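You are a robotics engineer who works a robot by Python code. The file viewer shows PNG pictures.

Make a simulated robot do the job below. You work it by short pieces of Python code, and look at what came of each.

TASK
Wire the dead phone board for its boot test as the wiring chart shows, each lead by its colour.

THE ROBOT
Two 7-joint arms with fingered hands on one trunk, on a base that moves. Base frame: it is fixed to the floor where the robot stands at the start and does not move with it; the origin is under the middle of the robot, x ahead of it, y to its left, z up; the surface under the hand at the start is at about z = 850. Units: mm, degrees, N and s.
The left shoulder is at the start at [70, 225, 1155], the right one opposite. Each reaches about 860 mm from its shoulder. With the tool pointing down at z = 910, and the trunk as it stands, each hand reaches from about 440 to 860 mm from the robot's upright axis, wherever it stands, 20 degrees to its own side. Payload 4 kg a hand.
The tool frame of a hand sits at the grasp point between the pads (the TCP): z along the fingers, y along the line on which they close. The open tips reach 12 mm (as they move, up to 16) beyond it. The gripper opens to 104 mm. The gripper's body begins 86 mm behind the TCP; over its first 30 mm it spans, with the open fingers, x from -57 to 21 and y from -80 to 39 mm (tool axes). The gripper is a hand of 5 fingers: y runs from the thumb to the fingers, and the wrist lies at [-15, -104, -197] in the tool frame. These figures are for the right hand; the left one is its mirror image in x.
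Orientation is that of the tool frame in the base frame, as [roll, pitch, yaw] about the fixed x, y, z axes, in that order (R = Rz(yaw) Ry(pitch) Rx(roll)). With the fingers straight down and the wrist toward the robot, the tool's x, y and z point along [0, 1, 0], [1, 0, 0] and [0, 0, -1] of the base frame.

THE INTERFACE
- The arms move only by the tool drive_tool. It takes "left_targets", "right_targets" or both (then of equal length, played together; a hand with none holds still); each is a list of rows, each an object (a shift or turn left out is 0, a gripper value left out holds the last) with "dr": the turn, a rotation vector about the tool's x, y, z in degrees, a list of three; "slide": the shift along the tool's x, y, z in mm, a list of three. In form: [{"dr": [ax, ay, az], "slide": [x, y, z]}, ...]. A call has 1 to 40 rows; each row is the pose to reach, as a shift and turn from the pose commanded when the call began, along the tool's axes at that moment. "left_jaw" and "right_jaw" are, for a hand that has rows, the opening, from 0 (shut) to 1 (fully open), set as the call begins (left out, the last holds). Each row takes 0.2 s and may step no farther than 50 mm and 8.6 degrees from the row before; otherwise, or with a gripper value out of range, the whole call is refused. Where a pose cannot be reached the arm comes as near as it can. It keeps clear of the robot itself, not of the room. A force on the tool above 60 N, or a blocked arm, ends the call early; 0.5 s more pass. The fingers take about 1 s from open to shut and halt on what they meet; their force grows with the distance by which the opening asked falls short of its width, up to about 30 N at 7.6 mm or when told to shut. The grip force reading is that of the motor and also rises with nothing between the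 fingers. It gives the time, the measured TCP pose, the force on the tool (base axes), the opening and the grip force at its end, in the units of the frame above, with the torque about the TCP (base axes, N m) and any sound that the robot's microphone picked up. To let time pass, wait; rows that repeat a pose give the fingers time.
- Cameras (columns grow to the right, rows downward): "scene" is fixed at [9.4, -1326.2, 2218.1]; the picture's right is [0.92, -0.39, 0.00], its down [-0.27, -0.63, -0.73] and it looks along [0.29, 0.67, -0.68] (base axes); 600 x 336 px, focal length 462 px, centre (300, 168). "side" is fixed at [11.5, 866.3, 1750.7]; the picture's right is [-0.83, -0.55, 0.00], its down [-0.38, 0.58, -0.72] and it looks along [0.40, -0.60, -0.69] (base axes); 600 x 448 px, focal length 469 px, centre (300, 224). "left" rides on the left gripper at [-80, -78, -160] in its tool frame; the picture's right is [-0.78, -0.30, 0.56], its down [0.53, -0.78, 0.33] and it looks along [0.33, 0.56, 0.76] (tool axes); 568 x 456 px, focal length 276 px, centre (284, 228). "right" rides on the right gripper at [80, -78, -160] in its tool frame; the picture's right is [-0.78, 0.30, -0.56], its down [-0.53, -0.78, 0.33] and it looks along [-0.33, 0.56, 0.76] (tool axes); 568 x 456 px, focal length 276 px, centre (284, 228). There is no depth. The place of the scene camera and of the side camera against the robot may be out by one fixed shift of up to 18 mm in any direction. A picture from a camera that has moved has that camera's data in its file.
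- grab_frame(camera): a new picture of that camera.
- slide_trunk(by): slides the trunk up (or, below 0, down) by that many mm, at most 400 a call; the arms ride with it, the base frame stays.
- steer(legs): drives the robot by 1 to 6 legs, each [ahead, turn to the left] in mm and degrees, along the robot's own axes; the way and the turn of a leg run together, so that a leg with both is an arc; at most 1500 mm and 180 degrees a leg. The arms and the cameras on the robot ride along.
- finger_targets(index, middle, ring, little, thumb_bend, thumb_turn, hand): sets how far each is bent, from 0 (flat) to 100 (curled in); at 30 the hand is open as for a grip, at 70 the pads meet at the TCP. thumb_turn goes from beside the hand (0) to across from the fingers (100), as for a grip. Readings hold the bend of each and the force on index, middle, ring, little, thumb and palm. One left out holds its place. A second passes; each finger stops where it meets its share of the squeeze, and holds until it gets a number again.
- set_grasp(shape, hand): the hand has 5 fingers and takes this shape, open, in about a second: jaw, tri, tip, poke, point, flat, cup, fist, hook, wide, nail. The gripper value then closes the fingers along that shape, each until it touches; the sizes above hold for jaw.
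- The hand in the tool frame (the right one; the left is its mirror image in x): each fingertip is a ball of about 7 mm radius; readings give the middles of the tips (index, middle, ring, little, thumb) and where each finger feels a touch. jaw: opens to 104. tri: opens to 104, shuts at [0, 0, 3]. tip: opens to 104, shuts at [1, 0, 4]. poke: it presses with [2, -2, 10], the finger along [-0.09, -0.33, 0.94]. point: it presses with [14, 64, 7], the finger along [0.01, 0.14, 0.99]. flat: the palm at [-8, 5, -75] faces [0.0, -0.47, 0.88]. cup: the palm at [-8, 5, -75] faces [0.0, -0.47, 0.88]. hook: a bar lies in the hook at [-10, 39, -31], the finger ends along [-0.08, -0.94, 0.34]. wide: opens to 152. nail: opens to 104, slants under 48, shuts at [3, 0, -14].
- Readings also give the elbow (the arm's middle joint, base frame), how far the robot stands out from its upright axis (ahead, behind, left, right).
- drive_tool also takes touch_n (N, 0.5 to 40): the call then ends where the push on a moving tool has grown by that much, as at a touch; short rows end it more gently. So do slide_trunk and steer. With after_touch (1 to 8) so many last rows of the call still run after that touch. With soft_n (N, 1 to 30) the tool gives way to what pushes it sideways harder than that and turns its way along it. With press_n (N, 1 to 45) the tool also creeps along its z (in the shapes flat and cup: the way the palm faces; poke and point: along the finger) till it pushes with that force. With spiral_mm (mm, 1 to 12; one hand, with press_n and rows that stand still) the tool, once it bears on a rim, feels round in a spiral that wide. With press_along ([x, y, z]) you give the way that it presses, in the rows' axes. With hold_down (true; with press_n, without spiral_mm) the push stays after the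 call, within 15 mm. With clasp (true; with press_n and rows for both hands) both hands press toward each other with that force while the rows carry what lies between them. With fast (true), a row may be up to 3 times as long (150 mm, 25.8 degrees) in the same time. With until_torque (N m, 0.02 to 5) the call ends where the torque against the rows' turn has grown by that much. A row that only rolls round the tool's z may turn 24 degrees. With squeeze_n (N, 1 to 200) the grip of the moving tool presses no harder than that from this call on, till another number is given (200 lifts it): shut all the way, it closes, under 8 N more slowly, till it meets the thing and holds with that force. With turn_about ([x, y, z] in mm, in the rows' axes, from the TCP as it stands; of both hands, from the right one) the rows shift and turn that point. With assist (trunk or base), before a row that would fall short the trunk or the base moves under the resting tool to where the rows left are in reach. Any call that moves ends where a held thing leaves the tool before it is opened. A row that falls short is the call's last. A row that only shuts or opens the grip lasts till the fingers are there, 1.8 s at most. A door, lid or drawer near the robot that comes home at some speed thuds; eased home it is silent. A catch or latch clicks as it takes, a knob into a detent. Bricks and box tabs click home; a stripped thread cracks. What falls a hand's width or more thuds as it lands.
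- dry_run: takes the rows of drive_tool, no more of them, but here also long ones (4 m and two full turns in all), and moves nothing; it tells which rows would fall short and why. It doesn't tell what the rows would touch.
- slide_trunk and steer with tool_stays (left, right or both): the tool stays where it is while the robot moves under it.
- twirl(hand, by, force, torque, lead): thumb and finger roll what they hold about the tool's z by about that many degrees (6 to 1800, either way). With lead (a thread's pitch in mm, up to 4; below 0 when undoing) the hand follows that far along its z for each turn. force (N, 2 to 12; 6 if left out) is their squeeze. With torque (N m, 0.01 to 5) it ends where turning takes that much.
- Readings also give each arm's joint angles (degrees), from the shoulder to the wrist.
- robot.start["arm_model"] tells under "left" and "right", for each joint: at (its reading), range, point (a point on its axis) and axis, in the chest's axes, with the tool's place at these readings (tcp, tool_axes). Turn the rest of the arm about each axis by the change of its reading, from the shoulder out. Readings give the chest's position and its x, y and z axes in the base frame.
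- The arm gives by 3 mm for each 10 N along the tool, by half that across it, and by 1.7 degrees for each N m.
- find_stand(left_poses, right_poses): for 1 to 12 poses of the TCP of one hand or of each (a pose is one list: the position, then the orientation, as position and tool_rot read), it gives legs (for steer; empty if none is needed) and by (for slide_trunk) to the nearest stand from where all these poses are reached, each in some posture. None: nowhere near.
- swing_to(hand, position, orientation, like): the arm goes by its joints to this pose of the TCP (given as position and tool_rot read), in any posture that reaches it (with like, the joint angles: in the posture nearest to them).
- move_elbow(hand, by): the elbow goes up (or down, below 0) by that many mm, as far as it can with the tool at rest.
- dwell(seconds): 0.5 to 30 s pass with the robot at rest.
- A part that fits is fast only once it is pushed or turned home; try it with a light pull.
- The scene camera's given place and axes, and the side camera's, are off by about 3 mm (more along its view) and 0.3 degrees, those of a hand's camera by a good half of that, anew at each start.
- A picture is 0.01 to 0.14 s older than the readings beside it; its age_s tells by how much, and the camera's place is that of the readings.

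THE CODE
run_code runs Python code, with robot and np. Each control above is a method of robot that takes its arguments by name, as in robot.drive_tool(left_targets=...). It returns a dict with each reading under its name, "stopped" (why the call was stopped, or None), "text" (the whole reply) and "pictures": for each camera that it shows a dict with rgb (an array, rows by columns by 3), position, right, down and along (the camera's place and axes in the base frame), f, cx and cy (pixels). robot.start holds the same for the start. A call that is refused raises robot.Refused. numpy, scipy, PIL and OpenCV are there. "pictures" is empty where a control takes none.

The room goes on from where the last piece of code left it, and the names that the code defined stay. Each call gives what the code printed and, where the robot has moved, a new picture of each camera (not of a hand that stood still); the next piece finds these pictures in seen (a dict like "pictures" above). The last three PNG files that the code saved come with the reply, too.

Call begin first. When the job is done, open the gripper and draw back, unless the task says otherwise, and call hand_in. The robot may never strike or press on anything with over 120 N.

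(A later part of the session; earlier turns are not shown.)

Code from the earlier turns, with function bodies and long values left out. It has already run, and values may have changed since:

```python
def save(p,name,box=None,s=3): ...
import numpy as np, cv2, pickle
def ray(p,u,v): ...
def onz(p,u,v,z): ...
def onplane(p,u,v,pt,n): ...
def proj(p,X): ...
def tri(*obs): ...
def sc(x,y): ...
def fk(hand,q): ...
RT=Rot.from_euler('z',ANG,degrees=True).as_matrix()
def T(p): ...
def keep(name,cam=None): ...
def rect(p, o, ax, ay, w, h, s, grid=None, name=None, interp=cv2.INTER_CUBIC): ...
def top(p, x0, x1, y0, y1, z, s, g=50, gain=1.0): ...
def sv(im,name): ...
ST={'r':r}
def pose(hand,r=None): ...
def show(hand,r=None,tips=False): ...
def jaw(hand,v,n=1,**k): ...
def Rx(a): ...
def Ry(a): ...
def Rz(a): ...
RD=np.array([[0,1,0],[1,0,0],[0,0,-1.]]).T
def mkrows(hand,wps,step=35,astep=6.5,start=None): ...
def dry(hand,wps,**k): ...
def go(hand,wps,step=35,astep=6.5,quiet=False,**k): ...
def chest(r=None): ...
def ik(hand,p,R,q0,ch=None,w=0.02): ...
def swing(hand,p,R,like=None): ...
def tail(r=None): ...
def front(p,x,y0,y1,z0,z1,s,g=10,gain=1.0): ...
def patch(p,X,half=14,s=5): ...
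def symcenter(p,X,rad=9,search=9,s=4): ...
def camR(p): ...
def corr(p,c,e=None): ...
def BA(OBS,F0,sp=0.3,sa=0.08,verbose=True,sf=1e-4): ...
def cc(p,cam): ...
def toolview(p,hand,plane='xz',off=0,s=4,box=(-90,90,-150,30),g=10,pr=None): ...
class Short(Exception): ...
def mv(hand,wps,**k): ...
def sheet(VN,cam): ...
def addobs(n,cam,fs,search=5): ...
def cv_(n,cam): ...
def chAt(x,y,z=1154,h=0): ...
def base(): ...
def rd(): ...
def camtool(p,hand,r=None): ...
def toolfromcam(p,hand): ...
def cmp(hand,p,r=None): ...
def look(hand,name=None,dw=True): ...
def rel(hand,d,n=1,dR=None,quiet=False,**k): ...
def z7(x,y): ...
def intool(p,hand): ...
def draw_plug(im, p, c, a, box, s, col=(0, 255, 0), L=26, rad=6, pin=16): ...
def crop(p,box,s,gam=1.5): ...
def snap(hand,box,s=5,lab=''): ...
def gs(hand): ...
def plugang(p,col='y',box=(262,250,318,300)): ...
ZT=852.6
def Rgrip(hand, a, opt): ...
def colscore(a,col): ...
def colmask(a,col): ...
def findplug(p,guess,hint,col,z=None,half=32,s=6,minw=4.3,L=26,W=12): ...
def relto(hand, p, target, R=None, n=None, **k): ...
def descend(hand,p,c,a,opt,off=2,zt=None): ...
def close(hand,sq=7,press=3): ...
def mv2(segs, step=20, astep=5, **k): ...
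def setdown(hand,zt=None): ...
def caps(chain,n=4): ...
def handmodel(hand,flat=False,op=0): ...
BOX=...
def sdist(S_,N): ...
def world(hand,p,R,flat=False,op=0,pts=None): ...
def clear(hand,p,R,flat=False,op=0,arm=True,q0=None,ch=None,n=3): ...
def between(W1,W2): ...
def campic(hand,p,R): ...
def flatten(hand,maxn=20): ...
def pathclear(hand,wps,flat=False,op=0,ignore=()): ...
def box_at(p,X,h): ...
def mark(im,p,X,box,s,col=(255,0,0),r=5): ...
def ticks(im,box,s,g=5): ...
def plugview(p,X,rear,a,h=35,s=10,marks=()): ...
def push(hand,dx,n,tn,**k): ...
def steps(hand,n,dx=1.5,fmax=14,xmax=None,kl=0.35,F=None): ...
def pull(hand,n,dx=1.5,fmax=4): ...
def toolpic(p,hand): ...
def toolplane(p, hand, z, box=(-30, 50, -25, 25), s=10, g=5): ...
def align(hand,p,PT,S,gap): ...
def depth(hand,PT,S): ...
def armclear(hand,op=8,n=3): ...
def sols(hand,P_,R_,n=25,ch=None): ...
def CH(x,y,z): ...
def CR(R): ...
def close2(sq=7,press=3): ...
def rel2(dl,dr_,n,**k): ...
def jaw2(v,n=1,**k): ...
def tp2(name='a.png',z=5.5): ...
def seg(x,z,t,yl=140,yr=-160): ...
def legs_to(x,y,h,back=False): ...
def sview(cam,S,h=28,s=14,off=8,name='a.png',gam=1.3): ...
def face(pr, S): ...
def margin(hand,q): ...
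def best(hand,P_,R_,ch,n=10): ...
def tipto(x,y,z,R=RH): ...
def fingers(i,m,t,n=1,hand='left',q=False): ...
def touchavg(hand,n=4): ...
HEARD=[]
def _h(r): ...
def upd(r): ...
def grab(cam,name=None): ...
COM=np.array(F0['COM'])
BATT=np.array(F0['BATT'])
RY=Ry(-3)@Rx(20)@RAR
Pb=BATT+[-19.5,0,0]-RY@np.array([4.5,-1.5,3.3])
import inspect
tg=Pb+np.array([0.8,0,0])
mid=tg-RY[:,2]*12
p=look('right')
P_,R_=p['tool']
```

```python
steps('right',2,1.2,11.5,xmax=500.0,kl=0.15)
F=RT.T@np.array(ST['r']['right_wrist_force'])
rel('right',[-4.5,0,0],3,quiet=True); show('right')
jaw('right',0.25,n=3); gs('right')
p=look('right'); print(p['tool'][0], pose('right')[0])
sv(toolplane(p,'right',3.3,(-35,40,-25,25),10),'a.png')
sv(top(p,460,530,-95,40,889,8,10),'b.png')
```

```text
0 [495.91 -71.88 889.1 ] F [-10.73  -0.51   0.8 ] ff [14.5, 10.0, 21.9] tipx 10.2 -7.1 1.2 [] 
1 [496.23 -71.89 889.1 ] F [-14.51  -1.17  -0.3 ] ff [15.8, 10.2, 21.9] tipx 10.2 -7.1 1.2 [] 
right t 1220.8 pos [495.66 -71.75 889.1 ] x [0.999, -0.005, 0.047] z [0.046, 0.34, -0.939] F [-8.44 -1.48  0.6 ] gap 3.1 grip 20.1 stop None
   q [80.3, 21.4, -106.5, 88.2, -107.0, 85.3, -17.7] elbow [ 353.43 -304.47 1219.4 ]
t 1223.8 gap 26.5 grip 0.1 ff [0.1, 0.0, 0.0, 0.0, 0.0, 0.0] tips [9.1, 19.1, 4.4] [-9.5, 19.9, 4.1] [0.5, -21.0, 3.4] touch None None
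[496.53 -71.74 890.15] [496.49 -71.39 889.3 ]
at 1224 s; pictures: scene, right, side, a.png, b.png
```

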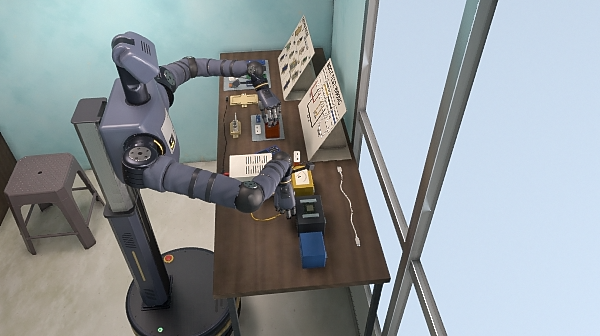

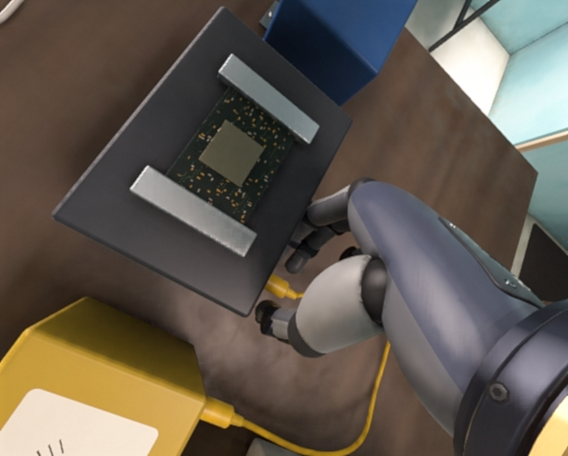

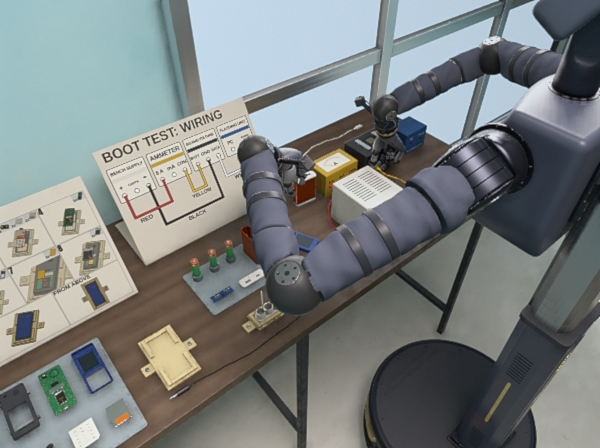

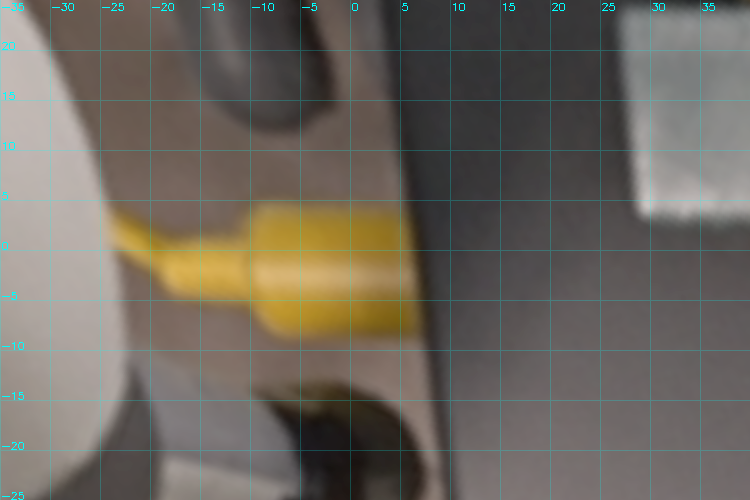

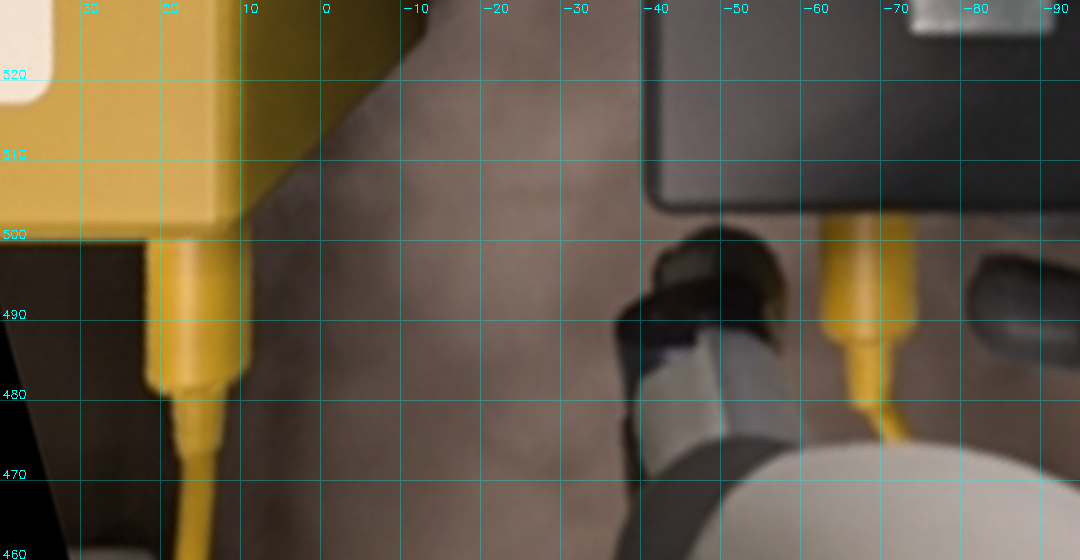

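```python
rel('right',np.array([-4,0,0])-RY[:,2]*42,4,quiet=True)
p=look('right')
Pc=COM+np.array([-20.5,0,0])-RY@np.array([4.5,-1.5,3.3]); print(Pc)
up=Pc-RY[:,2]*40
relto('right',p,up,RY,n=5,touch_n=4); show('right')
p=look('right'); relto('right',p,Pc-RY[:,2]*14,RY,n=3,touch_n=3)
p=look('right'); P_,R_=p['tool']; print(P_,'plug axis in tool',R_.T@(COM+[-20,0,0]-P_)); gs('right')
sv(toolplane(p,'right',17.3,(-35,40,-25,25),10),'a.png')
```

```text
[492.05  12.49 891.33]
right t 1229.9 pos [488.69  -2.28 927.8 ] x [0.998, 0.003, 0.056] z [0.051, 0.341, -0.939] F [-0.54  0.04  1.4 ] gap 26.4 grip 0.1 stop None
   q [82.7, 12.5, -103.2, 86.3, -103.6, 90.8, -13.1] elbow [ 368.16 -256.94 1230.6 ]
[491.93   7.58 905.23] plug axis in tool [ 4.49 -1.38 18.02]
t 1232.9 gap 26.4 grip 0.0 ff [0.0, 0.1, 0.0, 0.0, 0.0, 0.1] tips [9.1, 19.1, 4.4] [-9.5, 19.9, 4.1] [0.5, -21.0, 3.4] touch None None
at 1233 s; pictures: scene, right, side, a.png
```

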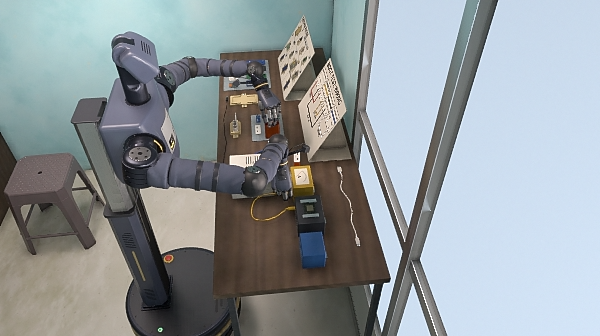

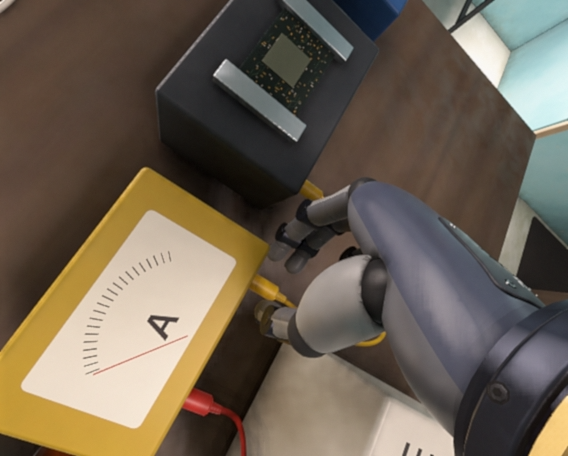

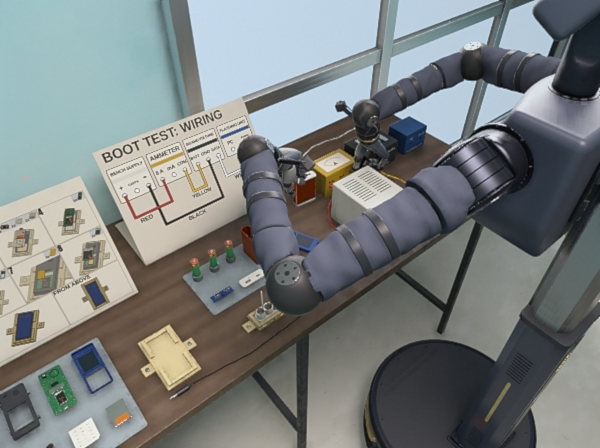

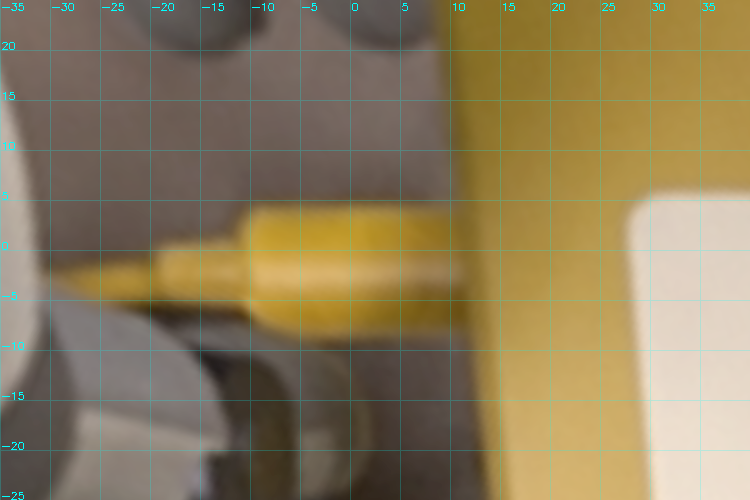

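```python
r=rel('right',RY[:,2]*12.5+np.array([-0.5,0,0]),7,touch_n=2.5,quiet=True); 
p=look('right'); P_,R_=p['tool']; v=R_.T@(COM+[-20,0,0]-P_); print(P_,'plug axis in tool',v,r['stopped'])
sv(toolplane(p,'right',v[2],(-35,40,-25,25),10),'a.png')
```

```text
[492.49  12.94 893.68] plug axis in tool [ 4.46 -0.27  5.32] None
at 1235 s; pictures: scene, right, side, a.png
```

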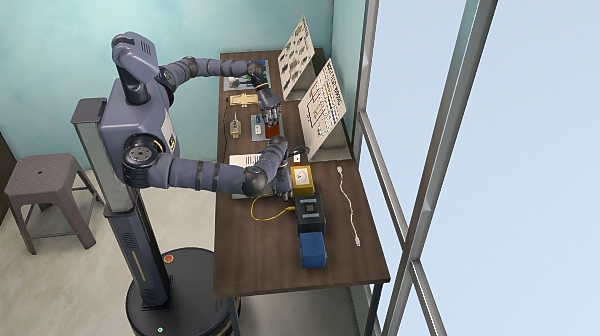

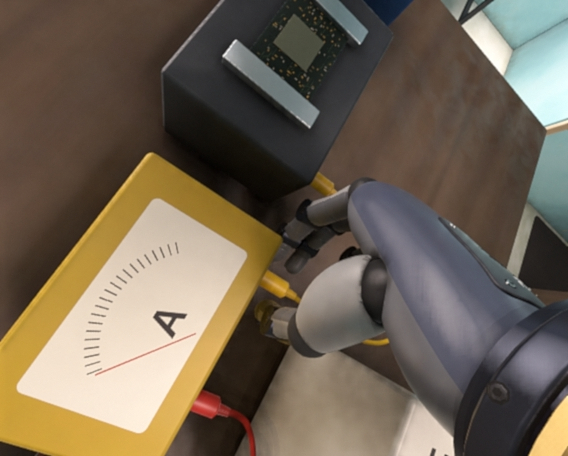

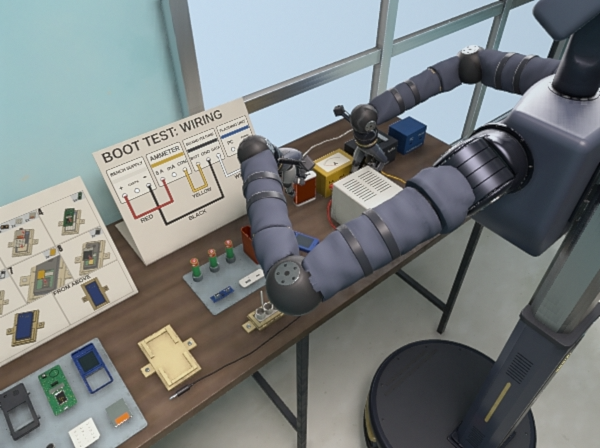

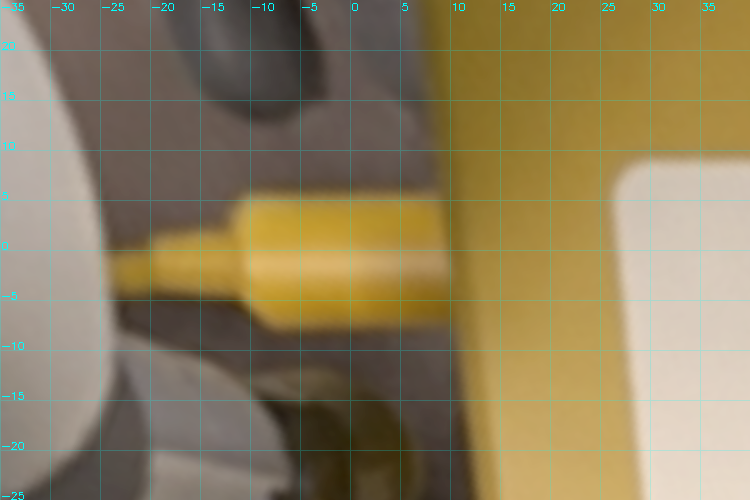

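```python
rel('right',RY[:,2]*1.2+np.array([-0.3,-0.3,0]),1,quiet=True)
r=jaw('right',0,n=8,squeeze_n=20); gs('right'); show('right')
n0=len(HEARD)
for i in range(12):
    steps('right',1,1.3,15,xmax=499.5,kl=0.15)
    F=RT.T@np.array(ST['r']['right_wrist_force'])
    if len(HEARD)>n0 or -F[0]>15 or pose('right')[0][0]>499.5: break
gs('right')
```

```text
t 1238.6 gap 3.9 grip 20.0 ff [7.9, 13.1, 0.0, 0.0, 17.7, 0.0] tips [7.3, 9.1, 3.6] [-8.3, 8.0, 5.7] [0.8, -11.0, 2.6] touch [[7.9, 4.7, 4.8], [-7.5, 4.1, 5.0], None, None, [0.9, -7.4, 3.7]] None
right t 1238.6 pos [489.98  12.05 892.9 ] x [0.999, 0.003, 0.045] z [0.041, 0.341, -0.939] F [-2.52 -1.31  0.6 ] gap 3.9 grip 20.0 stop None
   q [79.1, 8.7, -104.7, 80.2, -105.3, 88.2, -14.2] elbow [ 366.14 -234.63 1207.1 ]
0 [490.33  11.95 892.9 ] F [-3.72 -0.84  0.1 ] ff [7.7, 13.3, 18.0] tipx 7.3 -8.3 1.5 [] 
0 [490.92  11.72 893.7 ] F [-6.75 -0.85 -0.4 ] ff [7.6, 13.2, 18.0] tipx 7.3 -8.3 -0.5 [] 
0 [492.8   10.42 892.6 ] F [-7.44 -2.    0.4 ] ff [7.7, 13.0, 18.2] tipx 7.3 -8.3 -0.5 [] 
0 [493.3   10.15 892.4 ] F [-9.03 -0.61 -0.1 ] ff [7.6, 12.7, 18.5] tipx 7.3 -8.3 -1.0 [] 
0 [494.22  10.55 892.  ] F [-7.08  0.2   0.8 ] ff [9.6, 8.0, 18.1] tipx 7.3 -14.2 -1.7 [] 
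0 [494.63  10.57 892.2 ] F [-10.18  -1.28   0.6 ] ff [10.3, 8.9, 18.4] tipx 7.3 -14.1 -1.7 [] 
0 [494.63  10.57 892.1 ] F [-10.26  -0.37  -0.7 ] ff [10.5, 9.1, 18.5] tipx 7.3 -14.1 -1.7 [] 
>>> 1242.8 heard: snap
0 [497.96  10.98 892.6 ] F [-9.45 -1.27  0.5 ] ff [10.3, 8.9, 18.6] tipx 7.3 -14.1 -1.7 ['heard: snap'] 
t 1242.8 gap 5.9 grip 20.1 ff [10.3, 8.9, 0.0, 0.0, 18.6, 0.1] tips [7.3, 9.1, 3.6] [-14.1, 6.9, 5.5] [-1.7, -10.1, 2.0] touch [[8.2, 5.3, 4.3], [-12.3, 2.4, 4.3], None, None, [-1.8, -6.6, 3.6]] None
at 1243 s; pictures: scene, right, side
```

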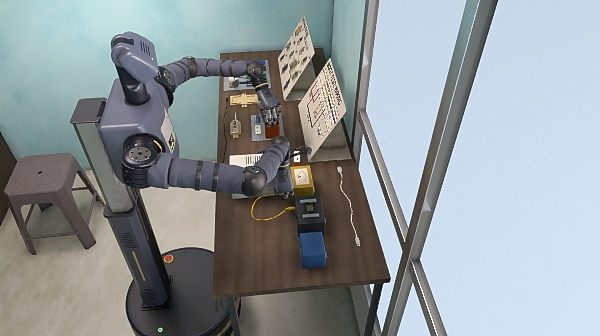

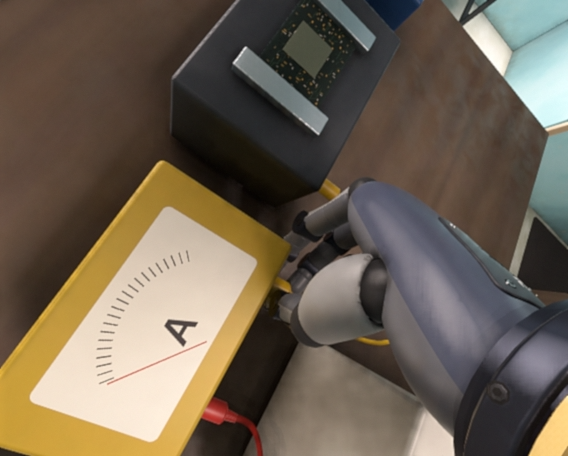

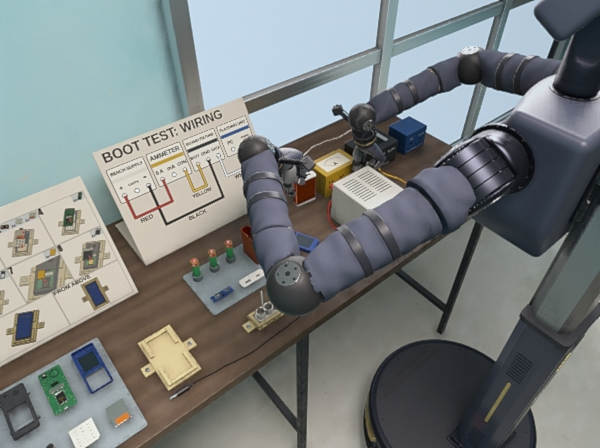

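```python
steps('right',1,1.0,12,kl=0.15)
rel('right',[-4,0,0],3,quiet=True)
jaw('right',0.25,n=3); gs('right')
rel('right',np.array([-4,0,0])-RY[:,2]*20,3,quiet=True)
rel('right',-RY[:,2]*60,3,quiet=True)
p=look('right'); show('right')
sv(top(p,460,530,-95,120,889,5,10),'b.png')
```

```text
0 [499.85  10.62 891.4 ] F [-7.53 -0.04 -0.3 ] ff [10.1, 8.7, 17.8] tipx 7.3 -14.1 -1.7 [] 
t 1245.5 gap 25.6 grip 0.0 ff [0.1, 0.0, 0.1, 0.0, 0.1, 0.0] tips [9.2, 20.0, 4.1] [-8.6, 19.9, 4.5] [-0.9, -21.5, 3.2] touch None None
right t 1248.1 pos [490.22 -15.63 968.7 ] x [0.999, 0.002, 0.049] z [0.045, 0.34, -0.939] F [ 0.38  0.12 -0.4 ] gap 25.5 grip 0.0 stop None
   q [86.5, 15.5, -100.8, 89.6, -100.3, 94.2, -14.4] elbow [ 366.16 -270.34 1250.6 ]
at 1248 s; pictures: scene, right, side, b.png
```

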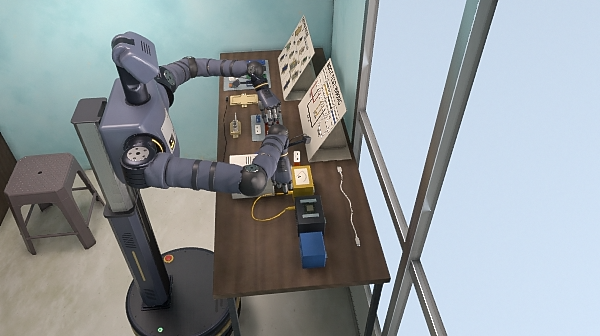

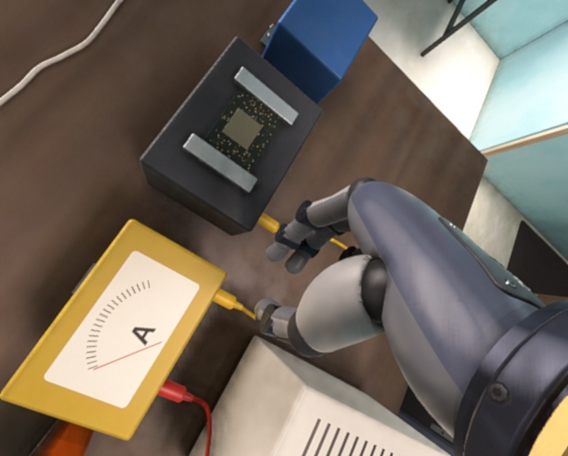

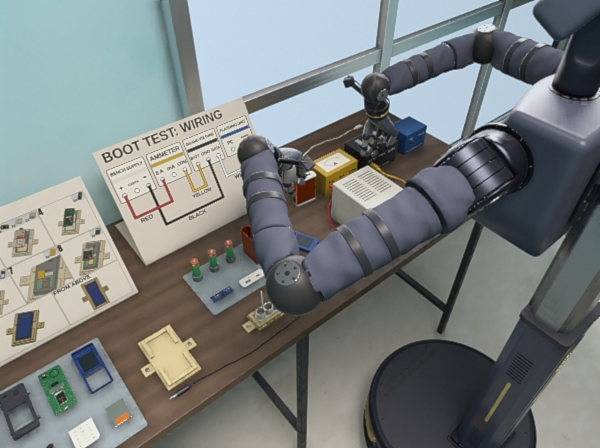

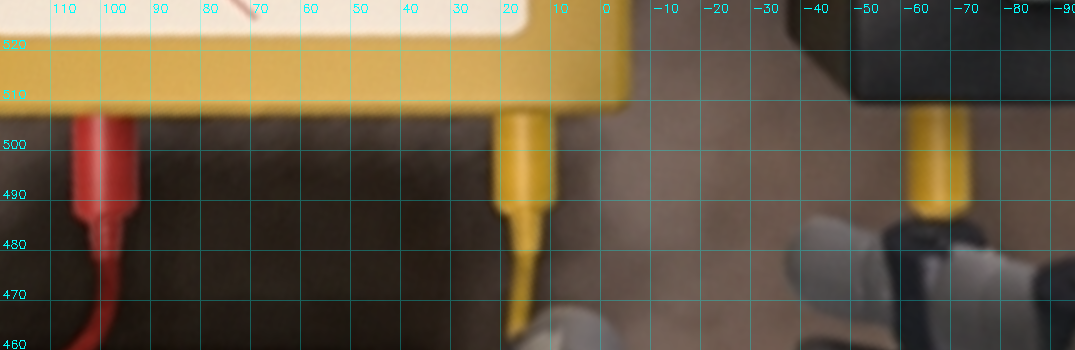

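```python
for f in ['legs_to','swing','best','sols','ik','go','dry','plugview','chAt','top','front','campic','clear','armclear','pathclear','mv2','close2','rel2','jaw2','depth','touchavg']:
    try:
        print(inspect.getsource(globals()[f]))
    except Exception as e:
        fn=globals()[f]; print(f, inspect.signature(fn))
print(BOX); print(CH,CR)
rel('right',[0,-10,75],3); show('left'); print(base())
```

```text
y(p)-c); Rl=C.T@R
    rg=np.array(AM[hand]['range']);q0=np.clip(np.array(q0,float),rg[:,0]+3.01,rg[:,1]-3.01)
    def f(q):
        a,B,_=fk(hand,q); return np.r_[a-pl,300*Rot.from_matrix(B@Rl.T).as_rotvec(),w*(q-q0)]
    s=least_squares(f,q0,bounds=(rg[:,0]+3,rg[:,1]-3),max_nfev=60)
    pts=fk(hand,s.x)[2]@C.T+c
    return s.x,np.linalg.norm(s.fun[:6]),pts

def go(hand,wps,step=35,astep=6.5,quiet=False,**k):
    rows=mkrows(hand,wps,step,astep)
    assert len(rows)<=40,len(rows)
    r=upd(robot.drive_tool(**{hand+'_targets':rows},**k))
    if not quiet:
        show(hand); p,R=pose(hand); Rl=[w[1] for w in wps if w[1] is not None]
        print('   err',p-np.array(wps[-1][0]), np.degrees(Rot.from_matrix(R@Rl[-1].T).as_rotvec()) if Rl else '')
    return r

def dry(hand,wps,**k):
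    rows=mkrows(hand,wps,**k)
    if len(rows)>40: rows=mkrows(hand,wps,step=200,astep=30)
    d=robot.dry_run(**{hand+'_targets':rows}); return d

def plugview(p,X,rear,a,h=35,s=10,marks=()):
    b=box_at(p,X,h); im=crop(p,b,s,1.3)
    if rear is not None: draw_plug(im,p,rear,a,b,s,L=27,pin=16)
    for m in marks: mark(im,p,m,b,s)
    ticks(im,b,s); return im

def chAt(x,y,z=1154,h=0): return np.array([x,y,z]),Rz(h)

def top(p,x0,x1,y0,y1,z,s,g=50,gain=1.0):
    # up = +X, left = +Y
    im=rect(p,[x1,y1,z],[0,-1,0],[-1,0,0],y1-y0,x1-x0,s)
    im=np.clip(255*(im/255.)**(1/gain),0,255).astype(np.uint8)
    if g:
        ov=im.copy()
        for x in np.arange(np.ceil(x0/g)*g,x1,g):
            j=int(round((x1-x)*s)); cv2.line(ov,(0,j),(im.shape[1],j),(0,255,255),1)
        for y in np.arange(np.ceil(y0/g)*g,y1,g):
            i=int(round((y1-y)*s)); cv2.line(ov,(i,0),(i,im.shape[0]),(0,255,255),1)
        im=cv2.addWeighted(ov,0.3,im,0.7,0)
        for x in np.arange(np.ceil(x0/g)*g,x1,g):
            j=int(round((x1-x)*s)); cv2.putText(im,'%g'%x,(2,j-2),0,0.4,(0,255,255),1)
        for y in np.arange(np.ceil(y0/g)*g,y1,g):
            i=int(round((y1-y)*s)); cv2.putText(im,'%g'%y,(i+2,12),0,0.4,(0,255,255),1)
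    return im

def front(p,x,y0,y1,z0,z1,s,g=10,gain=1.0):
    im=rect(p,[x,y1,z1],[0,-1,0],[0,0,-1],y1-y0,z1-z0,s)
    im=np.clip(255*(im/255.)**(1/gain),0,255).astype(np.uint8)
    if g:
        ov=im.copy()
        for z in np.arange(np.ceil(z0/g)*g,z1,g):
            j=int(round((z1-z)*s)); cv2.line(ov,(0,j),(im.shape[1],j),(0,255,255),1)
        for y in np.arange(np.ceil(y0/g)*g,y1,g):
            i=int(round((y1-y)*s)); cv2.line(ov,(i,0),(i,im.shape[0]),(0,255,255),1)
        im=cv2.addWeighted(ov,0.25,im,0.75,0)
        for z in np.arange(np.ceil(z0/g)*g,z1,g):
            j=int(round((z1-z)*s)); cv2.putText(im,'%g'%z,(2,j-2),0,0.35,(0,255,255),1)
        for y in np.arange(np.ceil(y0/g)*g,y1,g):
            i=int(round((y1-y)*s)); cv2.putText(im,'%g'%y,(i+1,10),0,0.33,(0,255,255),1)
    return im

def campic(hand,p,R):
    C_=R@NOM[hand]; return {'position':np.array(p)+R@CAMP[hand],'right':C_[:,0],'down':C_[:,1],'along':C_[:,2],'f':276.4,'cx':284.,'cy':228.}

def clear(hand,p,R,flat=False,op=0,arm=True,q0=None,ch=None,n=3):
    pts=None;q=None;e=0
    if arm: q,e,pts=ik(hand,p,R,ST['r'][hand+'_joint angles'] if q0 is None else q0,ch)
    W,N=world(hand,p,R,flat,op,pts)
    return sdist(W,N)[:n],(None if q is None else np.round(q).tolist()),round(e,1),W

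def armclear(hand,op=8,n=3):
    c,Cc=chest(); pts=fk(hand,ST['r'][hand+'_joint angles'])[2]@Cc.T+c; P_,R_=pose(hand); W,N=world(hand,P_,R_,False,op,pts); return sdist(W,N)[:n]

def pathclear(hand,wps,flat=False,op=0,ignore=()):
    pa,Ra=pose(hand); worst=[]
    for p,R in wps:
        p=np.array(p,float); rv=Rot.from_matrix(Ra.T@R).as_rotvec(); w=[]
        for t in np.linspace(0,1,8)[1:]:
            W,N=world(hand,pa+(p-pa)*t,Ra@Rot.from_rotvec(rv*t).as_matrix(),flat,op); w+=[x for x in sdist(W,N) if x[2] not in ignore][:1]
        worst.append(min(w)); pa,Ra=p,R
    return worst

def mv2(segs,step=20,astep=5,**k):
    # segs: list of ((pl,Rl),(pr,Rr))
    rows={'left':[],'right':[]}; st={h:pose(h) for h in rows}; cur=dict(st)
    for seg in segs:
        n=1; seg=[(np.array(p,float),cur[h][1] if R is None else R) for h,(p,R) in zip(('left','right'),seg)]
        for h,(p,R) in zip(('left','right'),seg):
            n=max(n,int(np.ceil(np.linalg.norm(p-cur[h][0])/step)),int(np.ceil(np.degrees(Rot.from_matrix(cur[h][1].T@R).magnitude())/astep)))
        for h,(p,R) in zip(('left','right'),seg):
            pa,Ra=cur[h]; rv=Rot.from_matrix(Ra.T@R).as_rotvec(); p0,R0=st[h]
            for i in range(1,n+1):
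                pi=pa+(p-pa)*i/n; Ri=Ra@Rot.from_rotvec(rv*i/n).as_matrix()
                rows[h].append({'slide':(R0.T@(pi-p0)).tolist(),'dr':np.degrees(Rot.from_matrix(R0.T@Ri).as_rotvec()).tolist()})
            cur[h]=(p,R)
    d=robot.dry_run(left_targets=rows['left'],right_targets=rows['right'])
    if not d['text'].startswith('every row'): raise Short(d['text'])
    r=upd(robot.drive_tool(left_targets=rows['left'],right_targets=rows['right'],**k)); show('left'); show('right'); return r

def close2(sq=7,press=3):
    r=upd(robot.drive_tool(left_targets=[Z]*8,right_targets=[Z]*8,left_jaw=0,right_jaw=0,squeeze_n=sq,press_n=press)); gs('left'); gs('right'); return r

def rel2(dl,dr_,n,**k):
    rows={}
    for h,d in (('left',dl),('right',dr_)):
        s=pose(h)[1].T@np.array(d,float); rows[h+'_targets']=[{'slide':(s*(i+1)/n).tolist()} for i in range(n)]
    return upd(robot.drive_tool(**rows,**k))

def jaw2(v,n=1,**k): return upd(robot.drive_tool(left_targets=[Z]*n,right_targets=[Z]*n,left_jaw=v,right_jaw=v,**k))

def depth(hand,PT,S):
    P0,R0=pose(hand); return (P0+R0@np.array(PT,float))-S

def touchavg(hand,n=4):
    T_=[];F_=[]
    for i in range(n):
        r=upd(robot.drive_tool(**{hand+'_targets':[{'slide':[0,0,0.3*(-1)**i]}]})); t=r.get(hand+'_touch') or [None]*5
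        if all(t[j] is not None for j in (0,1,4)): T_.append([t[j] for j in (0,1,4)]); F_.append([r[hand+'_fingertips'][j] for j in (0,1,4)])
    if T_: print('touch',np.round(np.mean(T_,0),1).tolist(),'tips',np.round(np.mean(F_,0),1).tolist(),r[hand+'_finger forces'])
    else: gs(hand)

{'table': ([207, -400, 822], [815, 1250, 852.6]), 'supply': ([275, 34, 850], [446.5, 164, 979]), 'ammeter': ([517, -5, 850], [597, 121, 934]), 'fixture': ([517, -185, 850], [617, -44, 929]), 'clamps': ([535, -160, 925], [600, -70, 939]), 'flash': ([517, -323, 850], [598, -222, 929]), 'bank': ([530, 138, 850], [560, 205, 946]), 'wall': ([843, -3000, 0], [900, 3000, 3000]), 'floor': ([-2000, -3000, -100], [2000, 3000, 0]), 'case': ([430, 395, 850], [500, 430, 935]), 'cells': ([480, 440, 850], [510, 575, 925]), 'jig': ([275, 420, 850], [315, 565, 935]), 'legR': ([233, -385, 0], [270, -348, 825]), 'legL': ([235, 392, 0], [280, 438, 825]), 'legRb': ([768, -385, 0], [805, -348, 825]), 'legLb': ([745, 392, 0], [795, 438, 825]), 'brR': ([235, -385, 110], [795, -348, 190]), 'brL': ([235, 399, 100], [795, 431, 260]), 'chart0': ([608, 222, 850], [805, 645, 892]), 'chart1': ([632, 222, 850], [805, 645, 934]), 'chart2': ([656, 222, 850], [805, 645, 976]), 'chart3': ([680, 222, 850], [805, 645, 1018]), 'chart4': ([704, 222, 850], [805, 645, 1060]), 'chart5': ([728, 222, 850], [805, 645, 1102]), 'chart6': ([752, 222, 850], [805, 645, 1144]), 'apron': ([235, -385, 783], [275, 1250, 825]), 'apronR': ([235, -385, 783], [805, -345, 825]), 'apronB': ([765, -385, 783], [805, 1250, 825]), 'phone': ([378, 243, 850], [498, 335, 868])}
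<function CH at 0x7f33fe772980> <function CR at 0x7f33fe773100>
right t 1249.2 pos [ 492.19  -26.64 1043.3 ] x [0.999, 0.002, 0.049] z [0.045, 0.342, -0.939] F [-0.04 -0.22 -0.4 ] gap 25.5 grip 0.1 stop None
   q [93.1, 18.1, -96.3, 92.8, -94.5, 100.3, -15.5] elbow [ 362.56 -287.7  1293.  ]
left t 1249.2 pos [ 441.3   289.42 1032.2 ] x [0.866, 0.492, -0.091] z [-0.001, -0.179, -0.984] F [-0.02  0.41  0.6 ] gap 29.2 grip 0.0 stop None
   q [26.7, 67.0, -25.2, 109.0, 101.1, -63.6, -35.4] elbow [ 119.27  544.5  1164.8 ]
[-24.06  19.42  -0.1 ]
at 1249 s; pictures: scene, right, side
```

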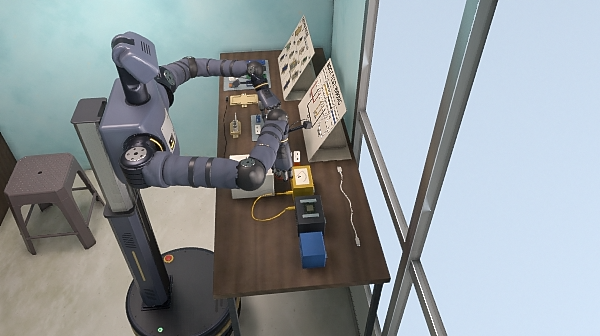

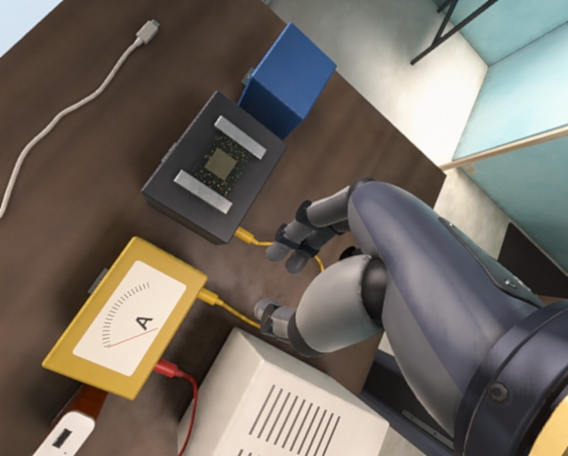

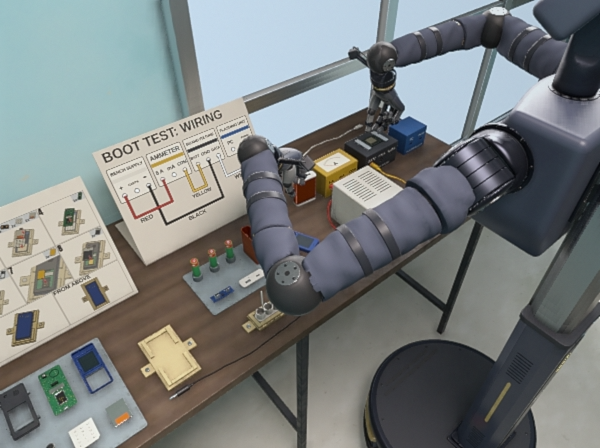

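```python
r=upd(robot.steer(legs=[[-256,0]])); print(base(), r['stopped']); show('left'); show('right')
```

```text
[-282.07   23.9     0.4 ] None
left t 1251.2 pos [ 183.41  290.17 1029.8 ] x [0.863, 0.496, -0.092] z [-0.003, -0.178, -0.984] F [-0.51 -0.37 -0.3 ] gap 29.2 grip 0.0 stop None
   q [26.7, 67.0, -25.2, 109.0, 101.1, -63.6, -35.4] elbow [-140.07  543.54 1164.9 ]
right t 1251.2 pos [ 235.36  -26.93 1041.7 ] x [0.999, 0.007, 0.045] z [0.04, 0.341, -0.939] F [-0.38 -0.12 -0.2 ] gap 25.5 grip 0.2 stop None
   q [93.1, 18.1, -96.4, 92.8, -94.5, 100.3, -15.5] elbow [ 107.07 -287.26 1291.2 ]
at 1251 s; pictures: scene, right, left, side
```

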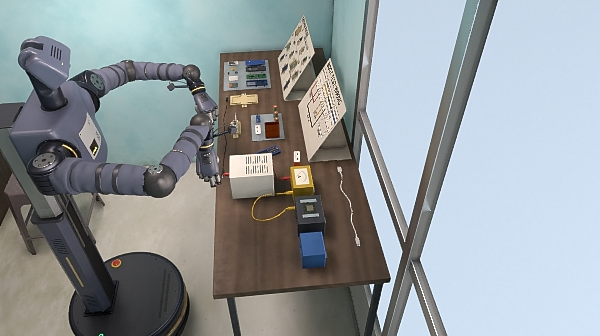

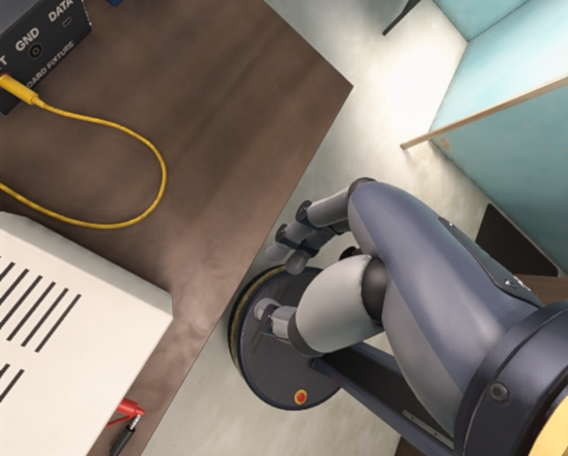

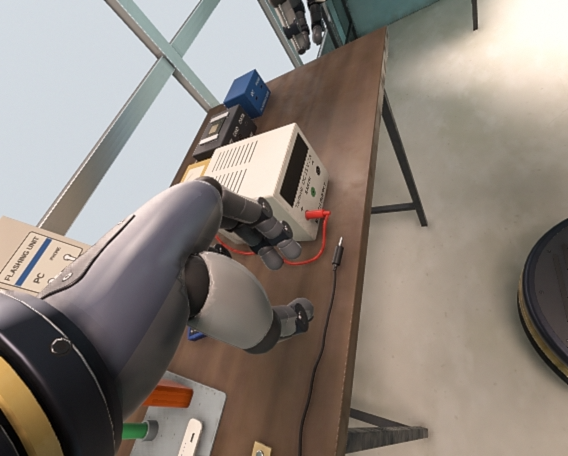

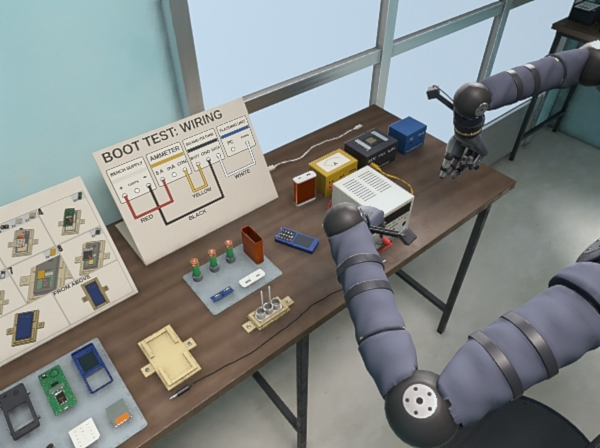

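```python
pl=look('left'); pr=look('right',dw=False)
sv(top(pl,190,400,0,420,ZT+4,2.6,20,1.4),'a.png')
sv(top(pr,190,560,-330,220,ZT+3,2,20,1.3),'b.png')
ps=grab('side'); 
print(type(ps),ps.keys())
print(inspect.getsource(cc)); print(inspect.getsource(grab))
b=box_at(pl,np.array([250,130,880.]),60); sv(crop(pl,b,8,1.3),'c.png')
```

```text
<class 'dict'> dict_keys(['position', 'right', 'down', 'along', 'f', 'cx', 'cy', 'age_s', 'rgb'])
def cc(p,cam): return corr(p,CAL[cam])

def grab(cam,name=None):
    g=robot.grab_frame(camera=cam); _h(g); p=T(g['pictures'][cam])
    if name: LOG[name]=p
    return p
at 1252 s; pictures: scene, side, a.png, b.png, c.png
```

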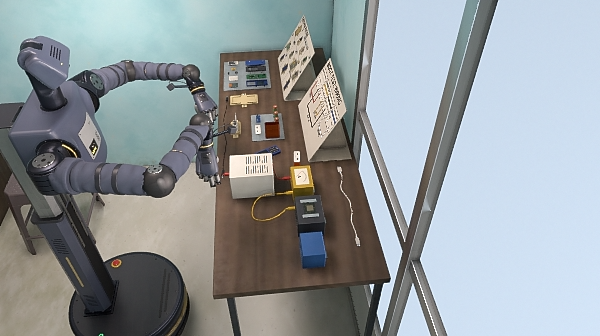

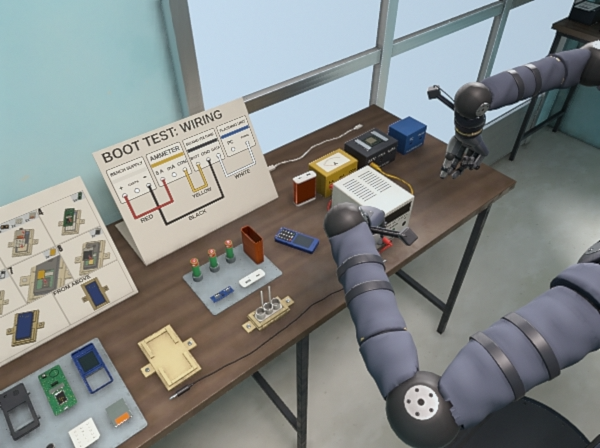

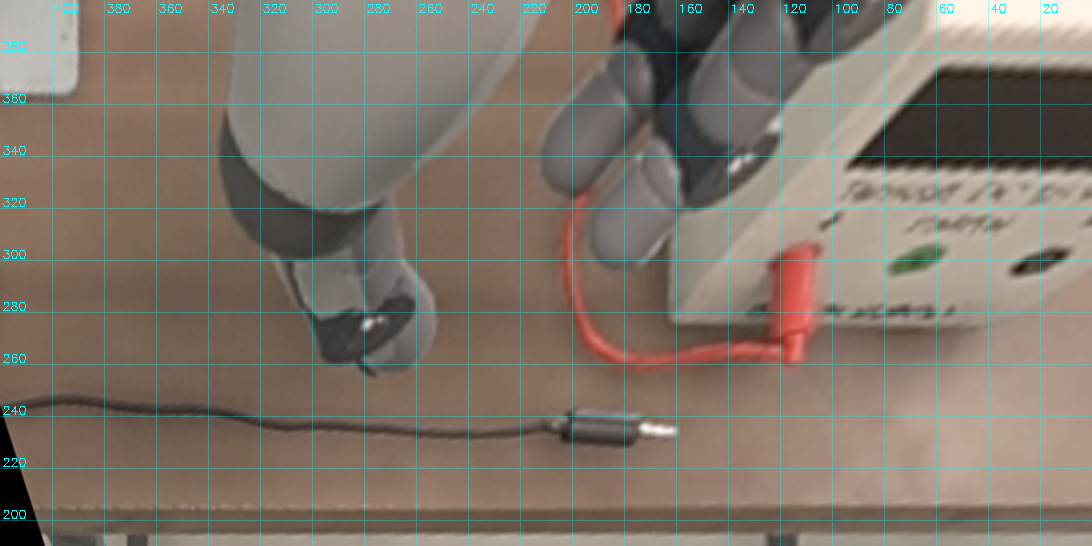

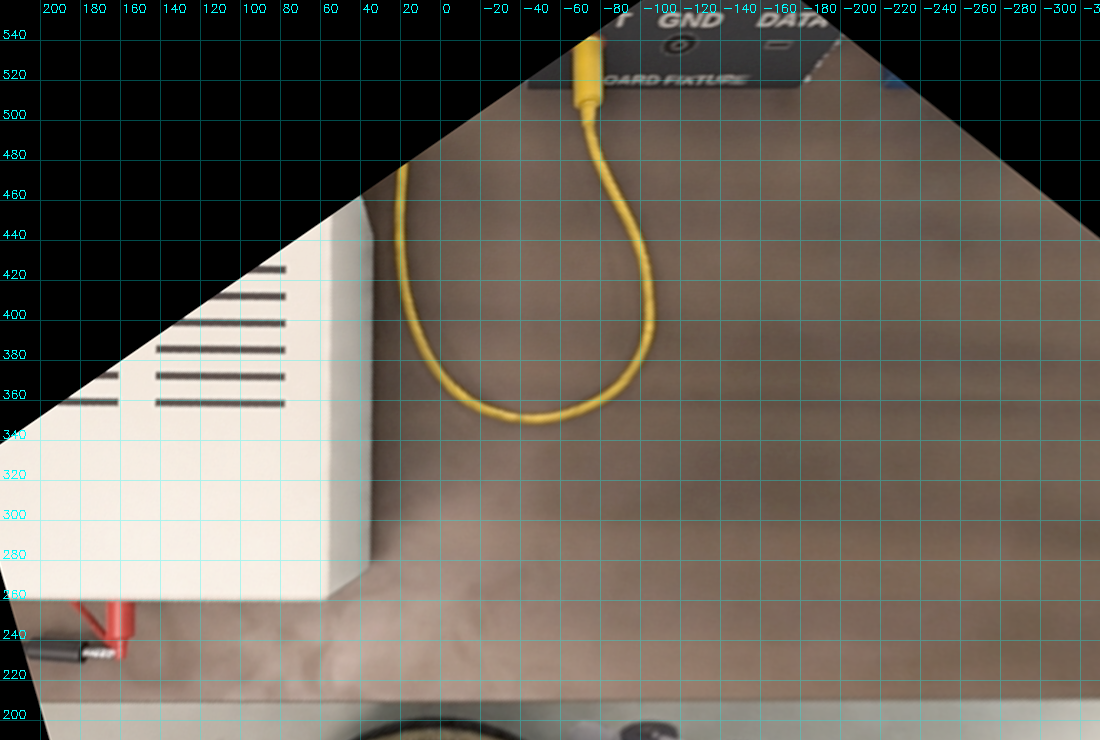

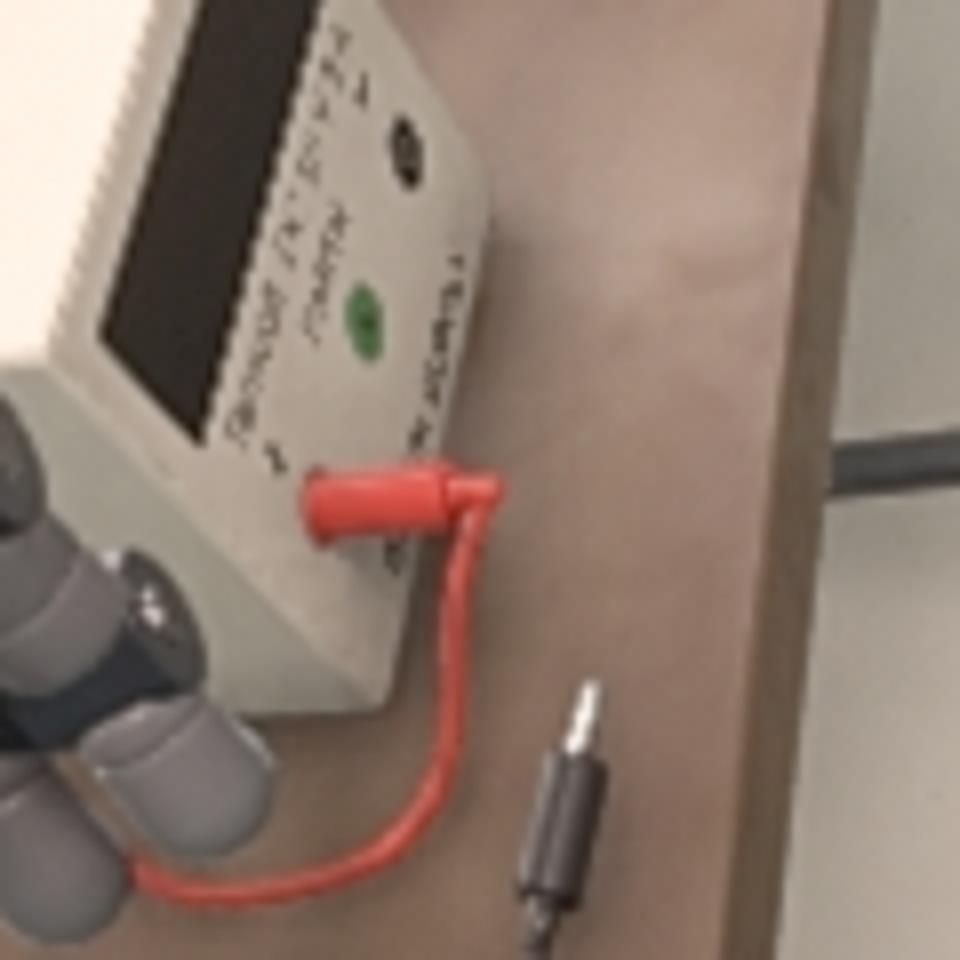

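```python
r=ST['r']; print(r['left_fingertips'],r['right_fingertips'])
BOX['supply']=([277.5,34,850],[449.5,164,979])
BOX['redplug']=([238,134,886],[278,147,901])
BOX['battplug']=([478,-74.5,882],[517,-61.5,896]); BOX['complug']=([478,8.5,882],[517,21.5,896])
for h in ['left','right']:
    for P_ in [(236,192,ZT+11),(200,140,875),(200,100,875),(205,56,875),(215,0,875)]:
        d=clear(h,P_,RD,op=8,arm=False,n=4); print(h,P_,[x for x in d[0] if x[2]!='table'])
print(chest())
```

```text
[[-8.5, 20.9, 4.2], [8.4, 20.8, 4.9], [24.5, -6.6, -54.7], [36.3, -7.9, -61.9], [0.3, -22.6, 3.1]] [[9.2, 20.0, 4.1], [-8.6, 19.9, 4.5], [-24.3, -6.2, -55.5], [-37.2, -8.0, -61.8], [-0.9, -21.5, 3.2]]
left (236, 192, 863.6) [(10.2, 'index', 'supply'), (26.7, 'index', 'redplug'), (27.6, 'index', 'apron')]
left (200, 140, 875) [(-5.6, 'middle', 'redplug'), (21.5, 'middle', 'supply'), (42.4, 'index', 'apron')]
left (200, 100, 875) [(16.3, 'middle', 'redplug'), (21.5, 'middle', 'supply'), (42.4, 'index', 'apron')]
left (205, 56, 875) [(16.5, 'middle', 'supply'), (36.0, 'little', 'redplug'), (40.8, 'index', 'apron')]
left (215, 0, 875) [(20.0, 'middle', 'supply'), (39.1, 'index', 'apron'), (84.1, 'little', 'redplug')]
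right (236, 192, 863.6) [(2.6, 'little', 'redplug'), (3.5, 'ring', 'supply'), (27.6, 'index', 'apron')]
right (200, 140, 875) [(-4.6, 'middle', 'redplug'), (21.5, 'middle', 'supply'), (42.4, 'index', 'apron')]
right (200, 100, 875) [(17.3, 'index', 'redplug'), (21.5, 'middle', 'supply'), (42.4, 'index', 'apron')]
right (205, 56, 875) [(16.5, 'middle', 'supply'), (40.8, 'index', 'apron'), (60.5, 'index', 'redplug')]
right (215, 0, 875) [(27.8, 'index', 'supply'), (39.1, 'index', 'apron'), (116.3, 'index', 'redplug')]
(array([-283.88,   17.26, 1276.7 ]), array([[ 1.  , -0.01,  0.  ],
       [ 0.01,  1.  ,  0.  ],
       [-0.  , -0.  ,  1.  ]]))
at 1252 s; pictures: none, as the robot has not moved
```

```python
ch=chest()
for P_,R_ in [((236,192,864),RD),((188,110,875),RD),((240,-60,875),RD),((255,-200,870),RD),((290,-230,864),Rz(30)@RD)]:
    print(P_,best('left',P_,R_,ch,8))
s=sols('right',np.array([170,-480,1080.]),RD,12,ch); print(s[:4])
swing('right',[170,-480,1080],RD,like=s[0][1])
print(dry('left',[((225,200,1000),RD),((236,192,930),RD)])['text'][:300], pathclear('left',[((215,215,1020),RD),((232,196,930),RD)],op=8))
```

```text
(236, 192, 864) (36.3, [40, 44, -67, 108, 20, -69, 64], [-50, 458, 1089])
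(188, 110, 875) (29.7, [46, 35, -79, 114, 15, -81, 78], [-14, 420, 1084])
(240, -60, 875) (27.1, [48, 4, -76, 85, 12, -84, 74], [34, 248, 1061])
(255, -200, 870) None
(290, -230, 864) None
[(34.0, [69, 100, -72, 110, 84, -50, 15], [-242, -536, 1296]), (34.0, [25, 107, -38, 110, 91, -38, 16], [-232, -526, 1360]), (34.0, [-12, 67, 32, 110, 68, -78, 7], [-219, -514, 1155]), (9.7, [148, 22, 137, 110, 85, 32, 60], [-39, -340, 1525])]
right t 1256.4 pos [ 171.13 -479.82 1080.6 ] x [0.002, 1.0, 0.005] z [-0.003, 0.005, -1.0] F [ 0.66 -0.42  0.1 ] gap 25.1 grip 0.0 stop None
   q [70.6, 99.4, -73.6, 109.6, 83.6, -50.3, 14.5] elbow [-240.44 -533.12 1299.4 ]
every row is in reach
left fingertips at the last pose, as now bent (base frame): [[300.0, 99.0, 926.0], [305.0, 116.0, 926.0], [283.0, 139.0, 985.0], [285.0, 150.0, 992.0], [261.0, 120.0, 927.0]] [(65.1, 'index', 'supply'), (15.8, 'index', 'supply')]
at 1256 s; pictures: scene, right, side
```

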